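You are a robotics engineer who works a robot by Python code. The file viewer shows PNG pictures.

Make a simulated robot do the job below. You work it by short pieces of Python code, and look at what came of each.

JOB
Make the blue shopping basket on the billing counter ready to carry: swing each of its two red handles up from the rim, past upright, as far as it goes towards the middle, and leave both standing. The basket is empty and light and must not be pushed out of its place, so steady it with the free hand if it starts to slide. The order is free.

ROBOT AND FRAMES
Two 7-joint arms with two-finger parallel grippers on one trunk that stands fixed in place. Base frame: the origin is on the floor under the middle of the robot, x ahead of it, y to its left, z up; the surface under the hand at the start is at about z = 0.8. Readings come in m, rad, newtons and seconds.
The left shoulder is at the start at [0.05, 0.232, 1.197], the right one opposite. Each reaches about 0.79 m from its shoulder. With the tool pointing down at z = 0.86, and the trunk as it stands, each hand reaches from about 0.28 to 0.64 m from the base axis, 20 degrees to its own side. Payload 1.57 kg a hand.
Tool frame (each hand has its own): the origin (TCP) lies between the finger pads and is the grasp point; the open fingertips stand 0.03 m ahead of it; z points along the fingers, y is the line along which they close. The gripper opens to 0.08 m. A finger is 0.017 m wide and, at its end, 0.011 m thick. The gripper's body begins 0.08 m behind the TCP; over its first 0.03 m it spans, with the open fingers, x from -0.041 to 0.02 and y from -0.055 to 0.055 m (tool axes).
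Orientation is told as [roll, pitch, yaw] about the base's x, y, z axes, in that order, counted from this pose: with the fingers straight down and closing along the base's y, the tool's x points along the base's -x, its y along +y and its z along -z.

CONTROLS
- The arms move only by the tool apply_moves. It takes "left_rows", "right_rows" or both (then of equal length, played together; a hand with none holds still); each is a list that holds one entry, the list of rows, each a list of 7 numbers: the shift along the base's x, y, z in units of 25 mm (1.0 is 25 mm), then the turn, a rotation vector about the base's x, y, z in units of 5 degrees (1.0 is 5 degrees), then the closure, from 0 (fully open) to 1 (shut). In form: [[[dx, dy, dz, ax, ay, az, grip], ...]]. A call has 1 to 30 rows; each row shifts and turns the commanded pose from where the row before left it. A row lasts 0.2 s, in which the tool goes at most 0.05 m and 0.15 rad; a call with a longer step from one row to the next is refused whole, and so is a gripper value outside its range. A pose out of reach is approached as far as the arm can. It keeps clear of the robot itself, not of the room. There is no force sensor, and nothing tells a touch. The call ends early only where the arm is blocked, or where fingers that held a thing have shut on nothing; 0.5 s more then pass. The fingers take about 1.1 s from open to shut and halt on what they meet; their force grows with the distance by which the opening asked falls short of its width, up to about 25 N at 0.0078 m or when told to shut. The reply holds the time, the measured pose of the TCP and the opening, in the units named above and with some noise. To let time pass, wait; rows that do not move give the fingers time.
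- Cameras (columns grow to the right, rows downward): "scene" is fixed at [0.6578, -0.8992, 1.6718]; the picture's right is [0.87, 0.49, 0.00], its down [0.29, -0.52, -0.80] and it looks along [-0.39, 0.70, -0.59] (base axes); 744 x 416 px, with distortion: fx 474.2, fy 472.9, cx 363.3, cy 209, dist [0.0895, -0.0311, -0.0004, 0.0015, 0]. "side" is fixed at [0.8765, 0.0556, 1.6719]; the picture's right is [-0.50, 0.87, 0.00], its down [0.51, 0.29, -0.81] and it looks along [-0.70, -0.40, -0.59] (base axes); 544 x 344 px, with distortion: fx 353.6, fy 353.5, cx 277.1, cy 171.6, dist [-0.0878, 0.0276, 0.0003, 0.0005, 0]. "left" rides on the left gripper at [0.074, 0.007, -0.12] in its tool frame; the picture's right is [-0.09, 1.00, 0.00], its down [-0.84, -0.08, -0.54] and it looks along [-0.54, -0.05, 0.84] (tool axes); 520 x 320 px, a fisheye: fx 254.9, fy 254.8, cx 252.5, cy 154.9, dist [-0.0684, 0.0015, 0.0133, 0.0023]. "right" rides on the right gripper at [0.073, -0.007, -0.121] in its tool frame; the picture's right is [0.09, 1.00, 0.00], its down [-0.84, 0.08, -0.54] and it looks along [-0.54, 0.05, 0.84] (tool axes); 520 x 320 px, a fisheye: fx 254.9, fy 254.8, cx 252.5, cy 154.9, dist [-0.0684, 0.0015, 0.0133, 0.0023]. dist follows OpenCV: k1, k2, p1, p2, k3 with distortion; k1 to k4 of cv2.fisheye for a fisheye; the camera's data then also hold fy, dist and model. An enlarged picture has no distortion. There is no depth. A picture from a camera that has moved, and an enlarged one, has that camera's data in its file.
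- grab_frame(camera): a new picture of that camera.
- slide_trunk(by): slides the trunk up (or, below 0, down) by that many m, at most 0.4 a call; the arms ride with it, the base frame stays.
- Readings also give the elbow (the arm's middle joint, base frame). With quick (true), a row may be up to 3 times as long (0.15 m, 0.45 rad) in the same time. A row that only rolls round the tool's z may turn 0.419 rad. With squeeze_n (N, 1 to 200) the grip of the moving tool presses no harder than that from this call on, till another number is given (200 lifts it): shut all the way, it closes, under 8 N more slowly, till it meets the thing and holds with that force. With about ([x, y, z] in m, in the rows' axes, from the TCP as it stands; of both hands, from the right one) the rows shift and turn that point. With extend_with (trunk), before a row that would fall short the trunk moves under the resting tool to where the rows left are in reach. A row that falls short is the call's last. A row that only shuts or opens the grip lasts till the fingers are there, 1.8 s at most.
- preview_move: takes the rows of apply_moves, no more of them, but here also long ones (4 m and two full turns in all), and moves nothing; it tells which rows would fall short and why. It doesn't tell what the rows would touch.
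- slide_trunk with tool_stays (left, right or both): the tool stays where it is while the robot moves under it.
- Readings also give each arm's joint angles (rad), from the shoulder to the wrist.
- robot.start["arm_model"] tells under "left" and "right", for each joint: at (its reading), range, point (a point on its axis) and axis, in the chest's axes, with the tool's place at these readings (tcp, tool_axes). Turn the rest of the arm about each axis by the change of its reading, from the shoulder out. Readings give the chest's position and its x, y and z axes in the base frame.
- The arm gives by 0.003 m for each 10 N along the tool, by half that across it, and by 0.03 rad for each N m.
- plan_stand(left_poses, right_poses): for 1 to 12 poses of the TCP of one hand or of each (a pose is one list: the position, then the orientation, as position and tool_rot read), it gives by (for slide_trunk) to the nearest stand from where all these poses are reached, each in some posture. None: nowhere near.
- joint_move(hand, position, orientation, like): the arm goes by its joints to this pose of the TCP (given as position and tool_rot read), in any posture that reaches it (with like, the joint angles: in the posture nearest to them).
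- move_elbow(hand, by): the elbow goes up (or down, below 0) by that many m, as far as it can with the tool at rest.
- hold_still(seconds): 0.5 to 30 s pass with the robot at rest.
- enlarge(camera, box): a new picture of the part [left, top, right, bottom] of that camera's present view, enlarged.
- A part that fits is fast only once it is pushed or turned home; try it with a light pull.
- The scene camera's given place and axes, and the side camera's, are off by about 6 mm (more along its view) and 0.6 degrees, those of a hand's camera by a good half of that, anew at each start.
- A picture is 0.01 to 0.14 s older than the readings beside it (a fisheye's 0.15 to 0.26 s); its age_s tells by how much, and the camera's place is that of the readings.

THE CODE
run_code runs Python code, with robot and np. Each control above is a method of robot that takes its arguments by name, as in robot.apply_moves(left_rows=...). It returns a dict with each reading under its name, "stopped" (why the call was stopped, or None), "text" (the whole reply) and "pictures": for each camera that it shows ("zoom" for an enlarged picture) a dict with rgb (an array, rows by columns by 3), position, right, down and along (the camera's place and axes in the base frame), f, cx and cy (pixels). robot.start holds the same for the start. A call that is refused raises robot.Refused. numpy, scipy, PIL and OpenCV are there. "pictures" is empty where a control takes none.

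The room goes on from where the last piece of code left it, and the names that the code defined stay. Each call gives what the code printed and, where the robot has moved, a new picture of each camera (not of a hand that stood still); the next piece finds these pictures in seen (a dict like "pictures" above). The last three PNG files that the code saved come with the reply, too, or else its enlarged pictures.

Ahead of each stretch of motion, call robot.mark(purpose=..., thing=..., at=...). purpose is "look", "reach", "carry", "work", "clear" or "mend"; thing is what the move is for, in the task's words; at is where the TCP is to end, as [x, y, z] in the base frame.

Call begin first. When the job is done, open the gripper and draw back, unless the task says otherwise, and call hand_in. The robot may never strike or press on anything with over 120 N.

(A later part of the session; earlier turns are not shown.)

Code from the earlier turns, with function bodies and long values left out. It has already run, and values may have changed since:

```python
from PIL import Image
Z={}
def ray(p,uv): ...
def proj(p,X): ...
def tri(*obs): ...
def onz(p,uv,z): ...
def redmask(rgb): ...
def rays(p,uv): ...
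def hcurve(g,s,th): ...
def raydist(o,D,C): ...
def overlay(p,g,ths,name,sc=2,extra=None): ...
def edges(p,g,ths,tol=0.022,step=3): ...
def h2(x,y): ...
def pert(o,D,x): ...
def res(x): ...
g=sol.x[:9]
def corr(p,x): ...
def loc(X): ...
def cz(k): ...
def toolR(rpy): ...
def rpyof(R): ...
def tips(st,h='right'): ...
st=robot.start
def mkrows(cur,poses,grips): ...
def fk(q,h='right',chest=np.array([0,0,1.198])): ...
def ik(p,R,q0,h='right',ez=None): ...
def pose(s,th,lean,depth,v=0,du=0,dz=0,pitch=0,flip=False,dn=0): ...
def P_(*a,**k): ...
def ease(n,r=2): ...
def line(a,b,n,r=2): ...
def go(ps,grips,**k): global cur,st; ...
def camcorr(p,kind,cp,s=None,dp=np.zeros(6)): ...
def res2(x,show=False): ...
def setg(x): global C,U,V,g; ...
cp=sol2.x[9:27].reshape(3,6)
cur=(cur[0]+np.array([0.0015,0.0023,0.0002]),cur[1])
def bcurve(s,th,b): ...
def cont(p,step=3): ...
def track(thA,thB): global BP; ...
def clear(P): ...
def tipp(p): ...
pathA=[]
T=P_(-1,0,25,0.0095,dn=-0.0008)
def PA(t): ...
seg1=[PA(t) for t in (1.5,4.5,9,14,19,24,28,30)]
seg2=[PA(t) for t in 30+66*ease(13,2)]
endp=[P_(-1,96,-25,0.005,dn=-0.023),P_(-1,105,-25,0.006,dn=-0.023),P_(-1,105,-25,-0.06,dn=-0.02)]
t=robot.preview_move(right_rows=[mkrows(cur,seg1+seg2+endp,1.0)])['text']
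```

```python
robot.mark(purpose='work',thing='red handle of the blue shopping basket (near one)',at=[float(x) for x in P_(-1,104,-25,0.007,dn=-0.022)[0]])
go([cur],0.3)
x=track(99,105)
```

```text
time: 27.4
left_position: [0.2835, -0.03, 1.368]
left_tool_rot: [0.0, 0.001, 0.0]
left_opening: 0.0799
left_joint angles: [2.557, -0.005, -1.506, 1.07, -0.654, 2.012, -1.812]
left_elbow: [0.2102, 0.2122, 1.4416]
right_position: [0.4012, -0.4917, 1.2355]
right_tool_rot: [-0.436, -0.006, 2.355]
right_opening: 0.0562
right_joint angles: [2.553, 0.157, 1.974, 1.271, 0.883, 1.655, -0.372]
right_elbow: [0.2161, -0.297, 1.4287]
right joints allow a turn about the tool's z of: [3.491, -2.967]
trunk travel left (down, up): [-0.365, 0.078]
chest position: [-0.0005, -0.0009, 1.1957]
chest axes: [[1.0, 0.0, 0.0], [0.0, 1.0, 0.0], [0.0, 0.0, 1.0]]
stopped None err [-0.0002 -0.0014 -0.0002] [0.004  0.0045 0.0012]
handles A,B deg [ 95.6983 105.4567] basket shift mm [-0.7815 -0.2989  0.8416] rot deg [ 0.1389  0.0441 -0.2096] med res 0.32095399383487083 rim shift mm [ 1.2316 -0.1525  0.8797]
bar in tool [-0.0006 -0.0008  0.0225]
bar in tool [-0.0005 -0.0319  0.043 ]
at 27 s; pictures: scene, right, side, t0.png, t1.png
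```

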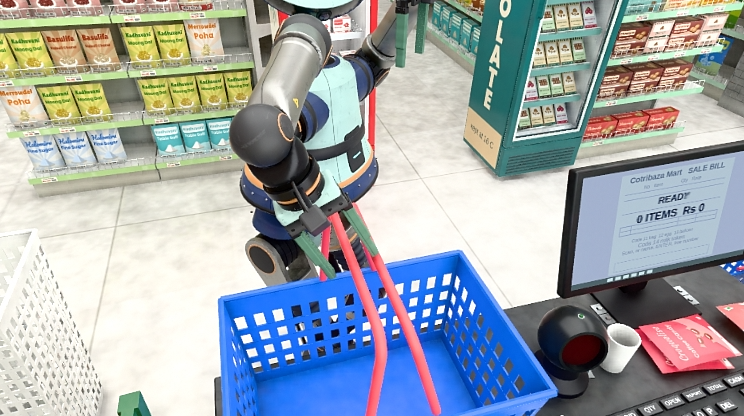

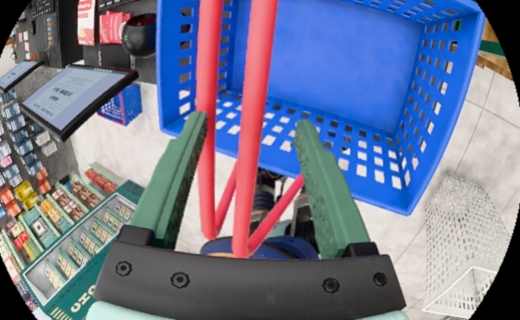

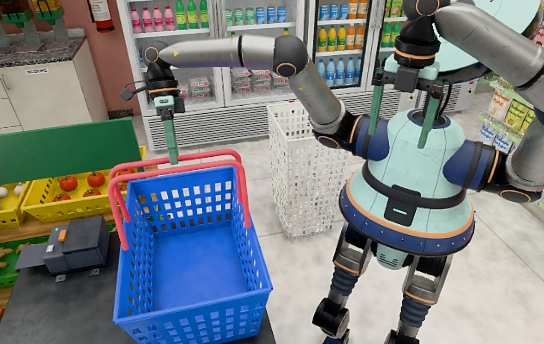

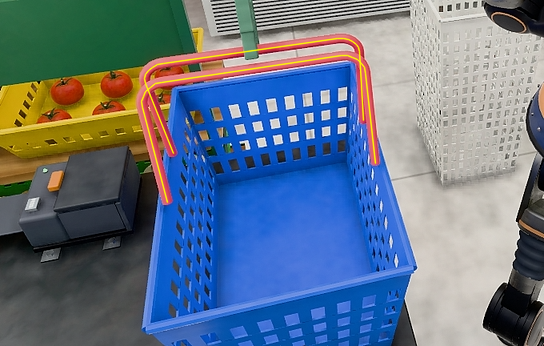

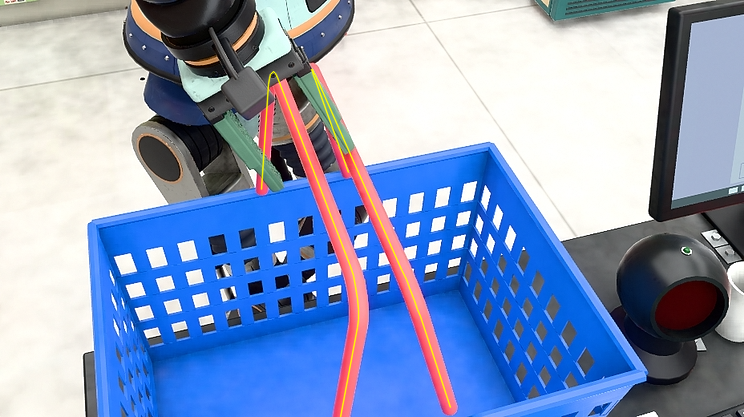

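```python
def PP(t,d=0.007): return P_(-1,t,-25,d,dn=-0.022)
go([P_(-1,96,-25,0.007,dn=d) for d in (-0.006,-0.014,-0.022)]+[PP(t) for t in (98.5,100.8,102.5,103.5)],0.3)
x=track(103,105)
Z['r6']=robot.enlarge(camera='right',box=[180,60,330,210])['pictures']['zoom'];Image.fromarray(Z['r6']['rgb']).save('r6.png')
```

```text
time: 29.1
left_position: [0.2836, -0.0299, 1.368]
left_tool_rot: [0.0, 0.001, 0.0]
left_opening: 0.0799
left_joint angles: [2.555, -0.003, -1.506, 1.077, -0.654, 2.009, -1.808]
left_elbow: [0.2096, 0.2107, 1.4411]
right_position: [0.4305, -0.4629, 1.24]
right_tool_rot: [-0.436, -0.006, 2.355]
right_opening: 0.0562
right_joint angles: [2.531, 0.096, 2.032, 1.264, 0.916, 1.635, -0.288]
right_elbow: [0.2228, -0.278, 1.4323]
right joints allow a turn about the tool's z of: [3.316, -2.967]
trunk travel left (down, up): [-0.365, 0.078]
chest position: [-0.0006, 0.0001, 1.1969]
chest axes: [[1.0, 0.0, -0.0001], [0.0, 1.0, 0.0], [0.0001, 0.0, 1.0]]
stopped None err [-0.0005 -0.0021 -0.0008] [0.004  0.0045 0.0012]
handles A,B deg [103.659  105.2796] basket shift mm [-0.3905 -0.3883  0.8371] rot deg [ 0.1514  0.1525 -0.2177] med res 0.2858014363169917 rim shift mm [ 1.1685 -0.183   0.9699]
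bar in tool [-0.0008  0.0186  0.023 ]
bar in tool [-0.0007  0.007   0.0297]
at 29 s; pictures: scene, right, side, t0.png, t1.png, r6.png
```

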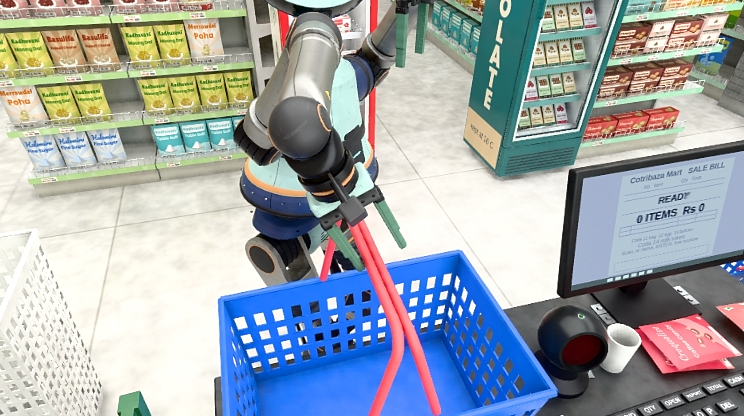

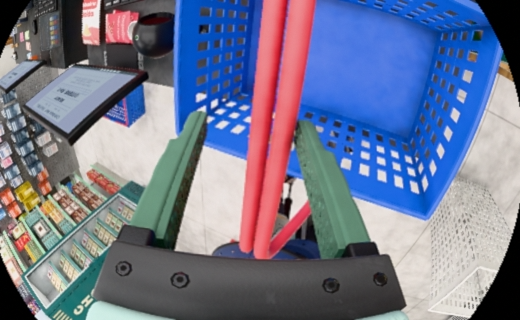

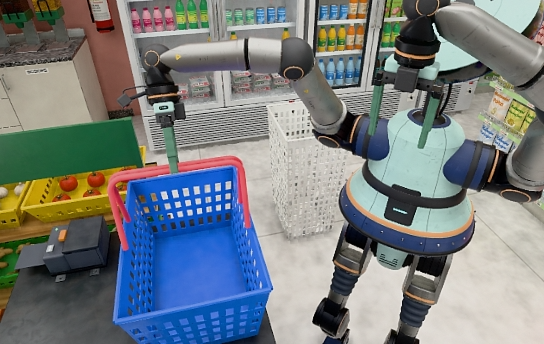

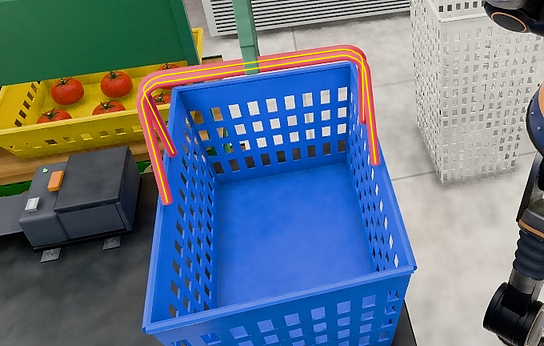

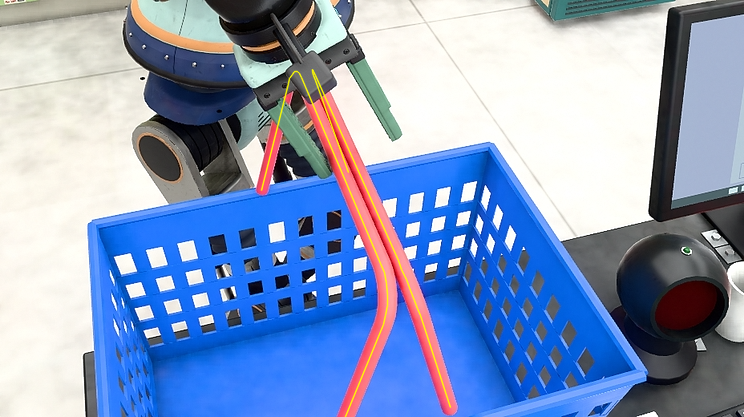

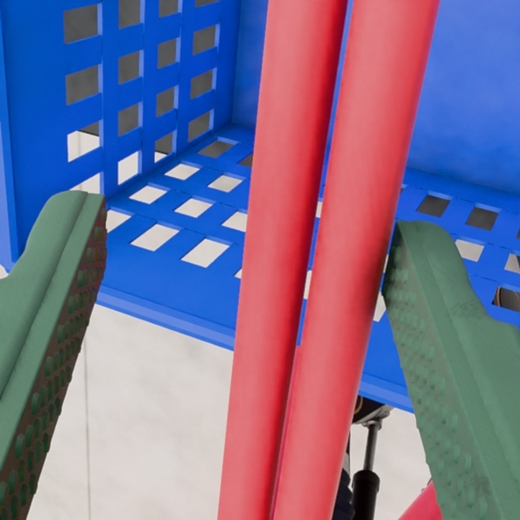

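```python
go([PP(104.0),PP(104.35)],0.3)
x=track(104,105)
Z['r6']=robot.enlarge(camera='right',box=[180,60,330,210])['pictures']['zoom'];Image.fromarray(Z['r6']['rgb']).save('r6.png')
```

```text
time: 29.9
left_position: [0.2834, -0.03, 1.3681]
left_tool_rot: [0.0, 0.001, 0.0]
left_opening: 0.0799
left_joint angles: [2.557, -0.003, -1.506, 1.077, -0.654, 2.009, -1.808]
left_elbow: [0.2096, 0.2107, 1.4411]
right_position: [0.4326, -0.46, 1.2395]
right_tool_rot: [-0.436, -0.006, 2.355]
right_opening: 0.0562
right_joint angles: [2.529, 0.093, 2.035, 1.262, 0.922, 1.635, -0.283]
right_elbow: [0.2252, -0.2767, 1.4308]
right joints allow a turn about the tool's z of: [3.316, -2.967]
trunk travel left (down, up): [-0.365, 0.078]
chest position: [-0.0007, 0.0001, 1.1969]
chest axes: [[1.0, 0.0, 0.0], [0.0, 1.0, 0.0], [0.0, 0.0, 1.0]]
stopped None err [-0.0002 -0.001  -0.0006] [0.004  0.0045 0.0012]
handles A,B deg [104.189  104.7259] basket shift mm [-0.1683 -0.3737  0.9031] rot deg [ 0.1465  0.1905 -0.2072] med res 0.3143265458513617 rim shift mm [ 1.2311 -0.1984  1.069 ]
bar in tool [-0.0002  0.0204  0.022 ]
bar in tool [-0.0002  0.0084  0.028 ]
at 30 s; pictures: scene, side, t0.png, t1.png, r6.png
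```

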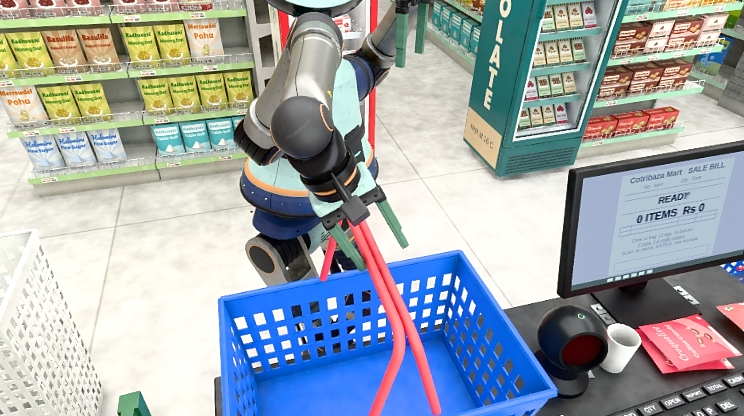

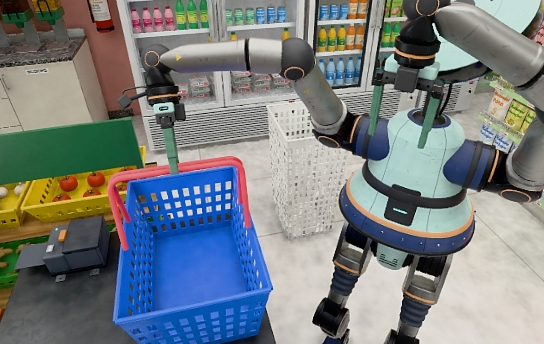

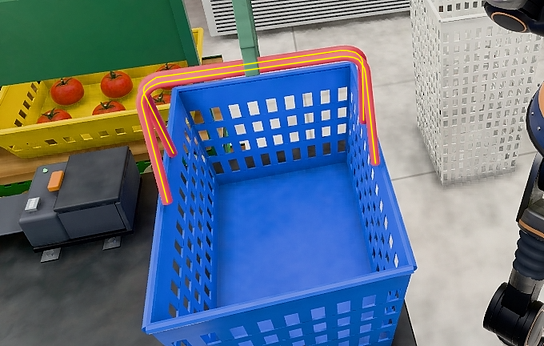

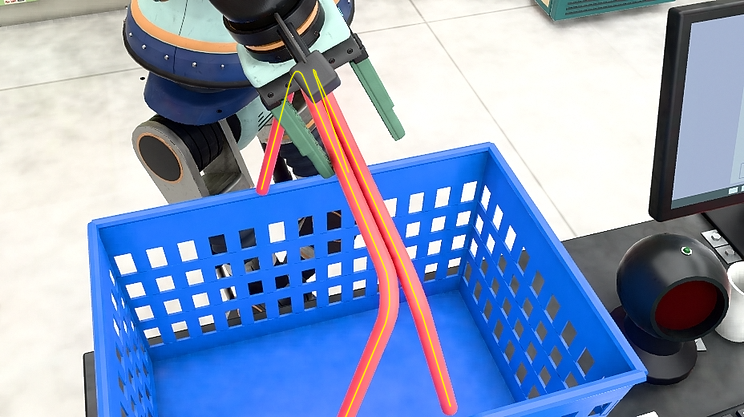

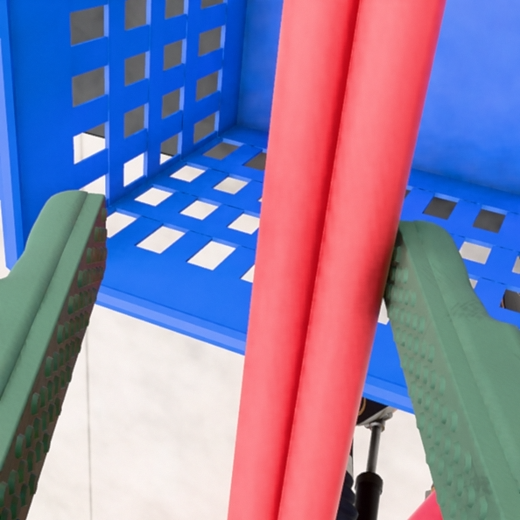

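```python
def fine():
    pics=[corr(robot.enlarge(camera='scene',box=[320,270,480,416])['pictures']['zoom'],cp[1]),
          corr(robot.enlarge(camera='scene',box=[345,275,445,345])['pictures']['zoom'],cp[1]),
          corr(robot.enlarge(camera='side',box=[95,155,160,200])['pictures']['zoom'],cp[0])]
    for j,p in enumerate(pics):
        Image.fromarray(p['rgb']).resize((p['rgb'].shape[1]*2,p['rgb'].shape[0]*2),Image.LANCZOS).save('f%d.png'%j)
    p=pics[1];m=redmask(p['rgb']);L=[];Rr=[]
    for y in range(5,150,5):
        i=np.where(m[y])[0];L.append((i.min()-.5,y));Rr.append((i.max()+.5,y))
    out=[]
    for s,Pp in((-1,L),(1,Rr)):
        o,D=rays(p,Pp);tt=np.arange(100,110,0.02)
        dd=np.array([np.median(raydist(o,D,hcurve(g,s,np.radians(t)))[0]) for t in tt]);k=dd.argmin()
        out.append(tt[k+np.abs(dd[k:]-g[8]).argmin()])
    print('from outer edges',out,'centre distance',sum(g[4]+g[6]*np.cos(np.radians(t)) for t in out))
fine()
```

```text
from outer edges [np.float64(104.43999999999912), np.float64(104.33999999999914)] centre distance 0.013792439529621787
at 30 s; pictures: f0.png, f1.png, f2.png
```

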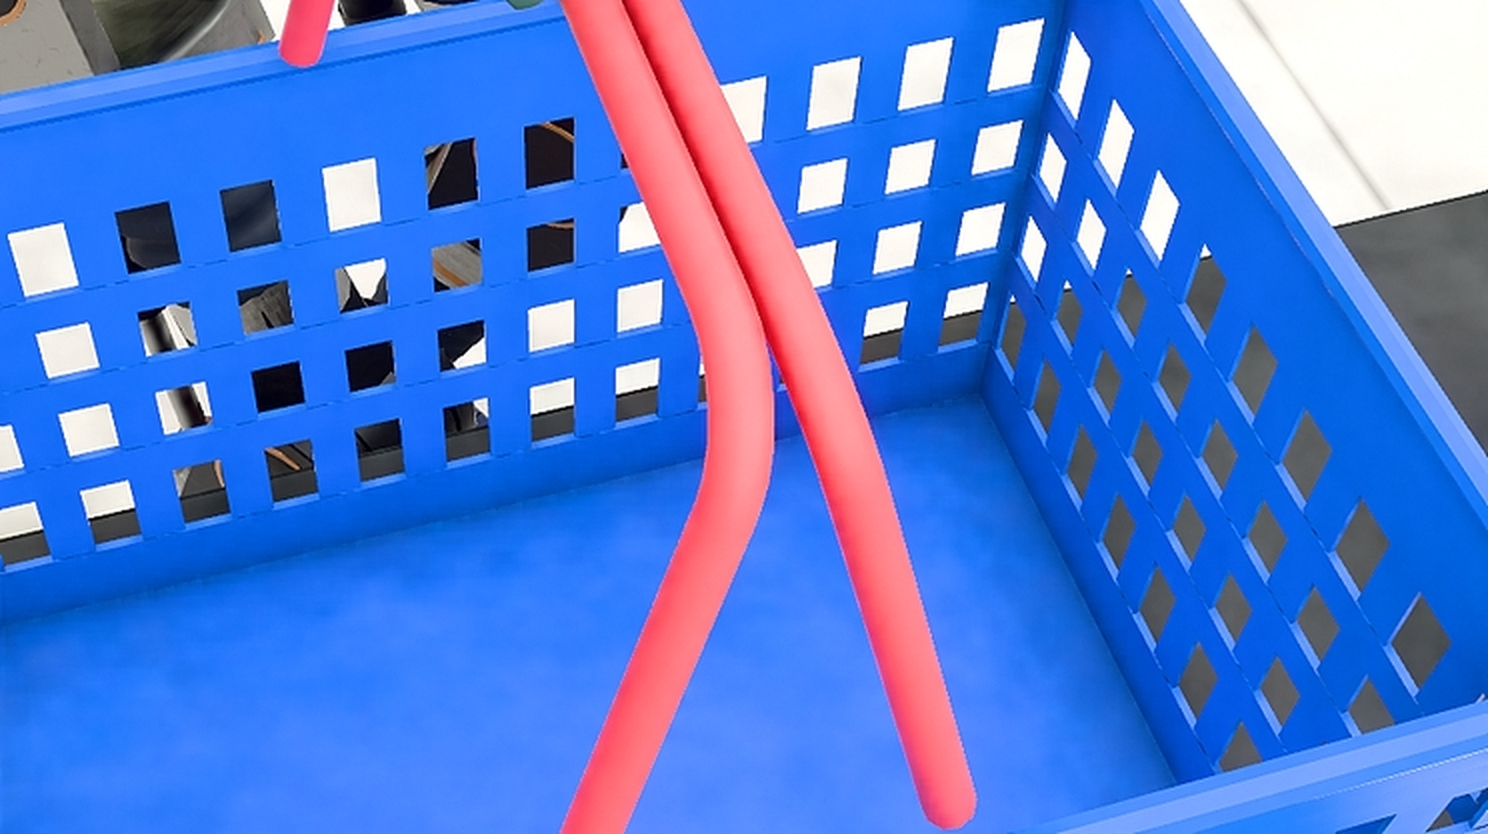

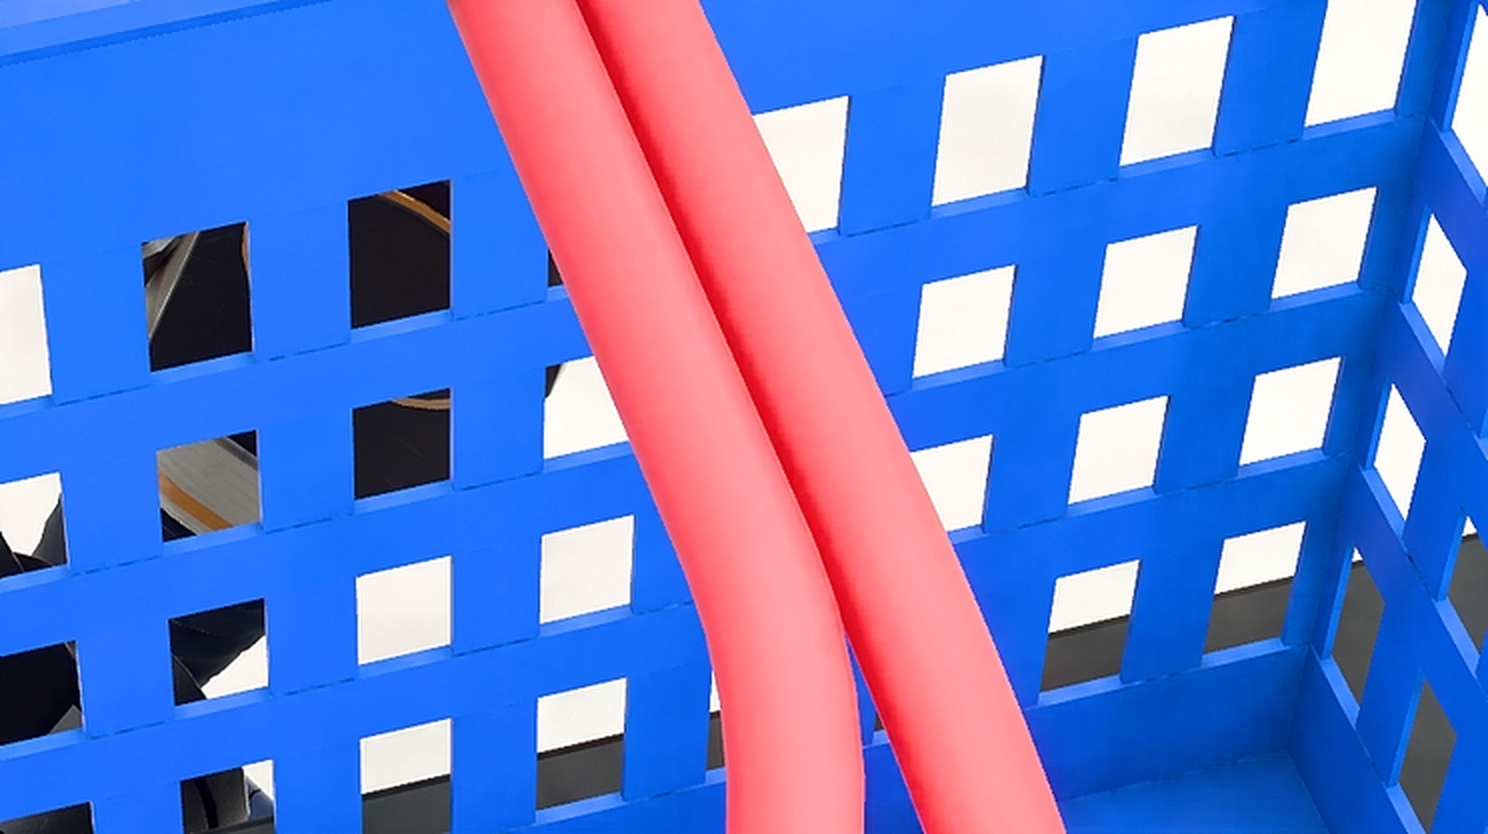

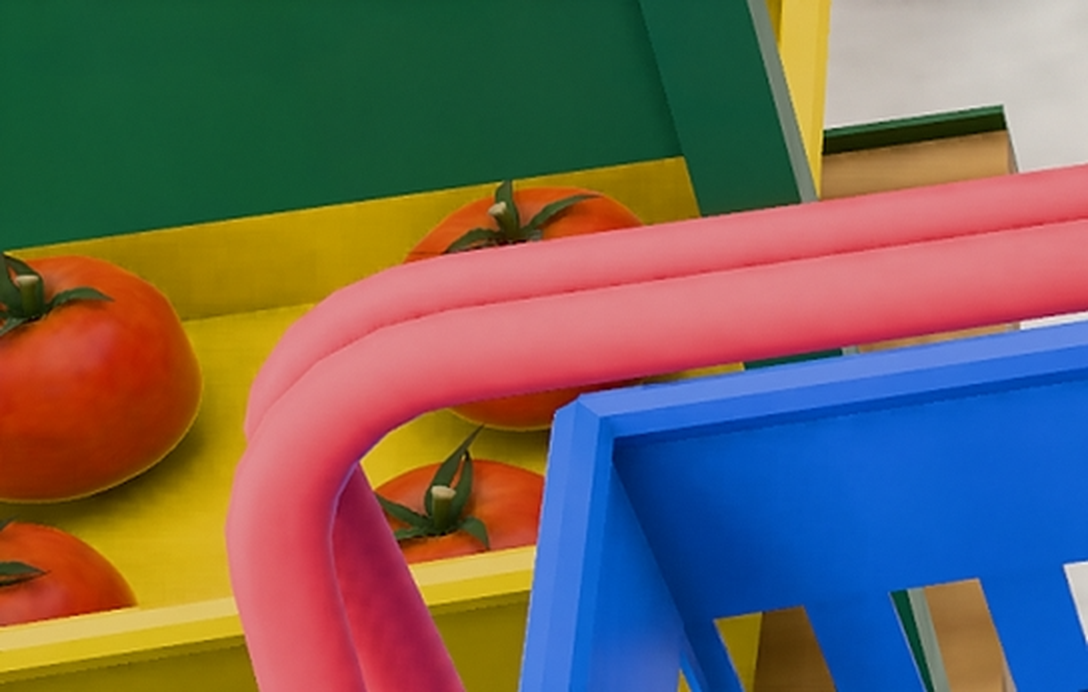

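```python
zt=cur[1].apply([0,0,1]);yt=cur[1].apply([0,1,0])
a=(cur[0]+yt*0.003,cur[1]);b=(cur[0]+yt*0.012-zt*0.11,cur[1])
ps=[a]+line(a,b,6,2)
t=robot.preview_move(right_rows=[mkrows(cur,ps,0.0)])['text'];print(t)
if 'every row' in t:
    robot.mark(purpose='clear',thing='red handles of the blue shopping basket',at=[float(x) for x in b[0]])
    go(ps,0.0)
    fine();x=track(104,105)
```

```text
every row is in reach
time: 31.8
left_position: [0.2835, -0.0301, 1.3681]
left_tool_rot: [0.0, 0.001, 0.0]
left_opening: 0.0799
left_joint angles: [2.555, -0.003, -1.506, 1.077, -0.654, 2.009, -1.808]
left_elbow: [0.2096, 0.2107, 1.4411]
right_position: [0.3913, -0.5017, 1.3344]
right_tool_rot: [-0.436, -0.006, 2.353]
right_opening: 0.0798
right_joint angles: [2.618, 0.271, 1.927, 0.853, 0.857, 1.93, -0.161]
right_elbow: [0.1947, -0.3283, 1.434]
right joints allow a turn about the tool's z of: [3.142, -3.142]
trunk travel left (down, up): [-0.365, 0.078]
chest position: [-0.0007, -0.0, 1.1969]
chest axes: [[1.0, 0.0, 0.0], [0.0, 1.0, 0.0001], [0.0, -0.0001, 1.0]]
stopped None err [-0.0009 -0.0022 -0.0004] [ 0.004   0.0045 -0.0008]
from outer edges [np.float64(104.45999999999911), np.float64(104.31999999999914)] centre distance 0.013792471417460636
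handles A,B deg [104.2252 104.6568] basket shift mm [ 0.0183 -0.4011  0.7491] rot deg [ 0.1445  0.2419 -0.1638] med res 0.30419872267956494 rim shift mm [ 1.2029 -0.2723  0.9595]
bar in tool [-0.0001  0.0074  0.1329]
bar in tool [-0.0002 -0.0047  0.1389]
at 32 s; pictures: scene, right, side, f2.png, t0.png, t1.png
```

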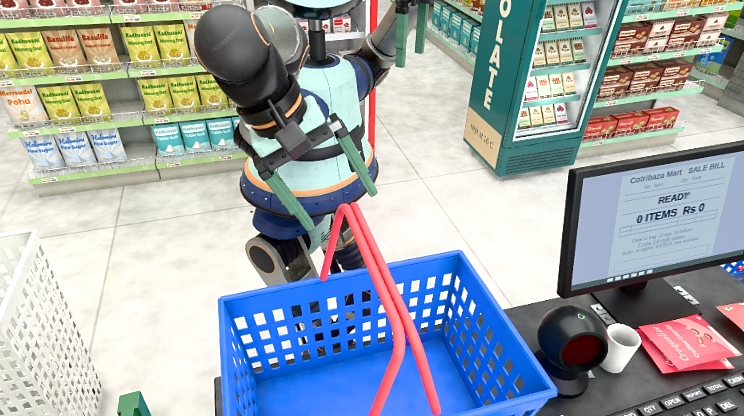

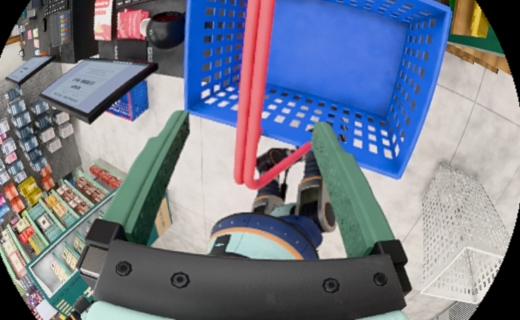

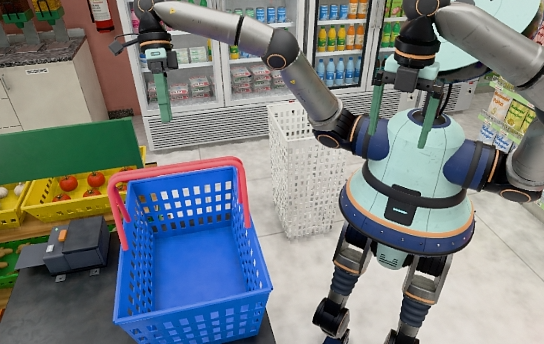

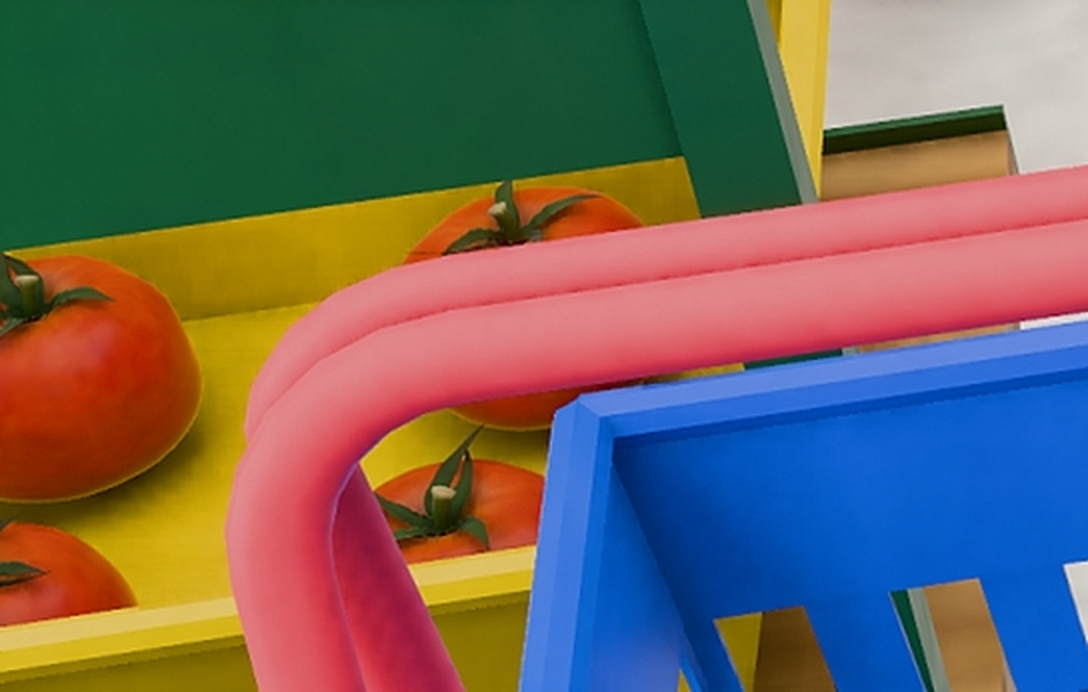

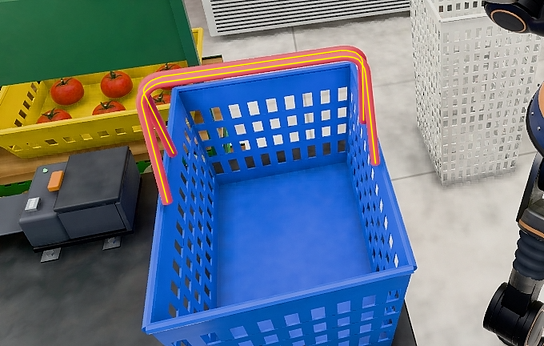

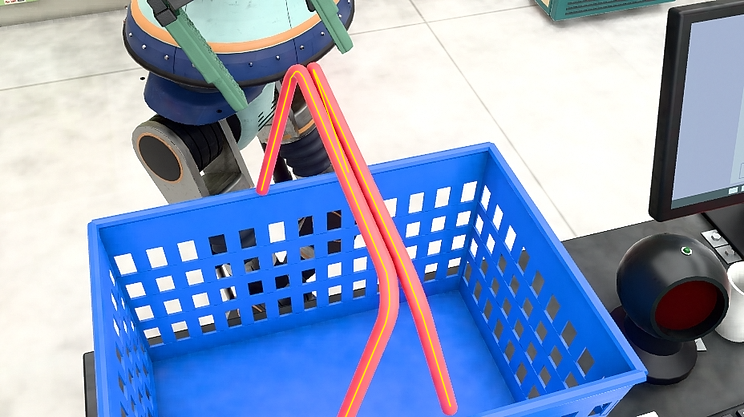

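Request:
hand_in()

```text
Handed in.
```

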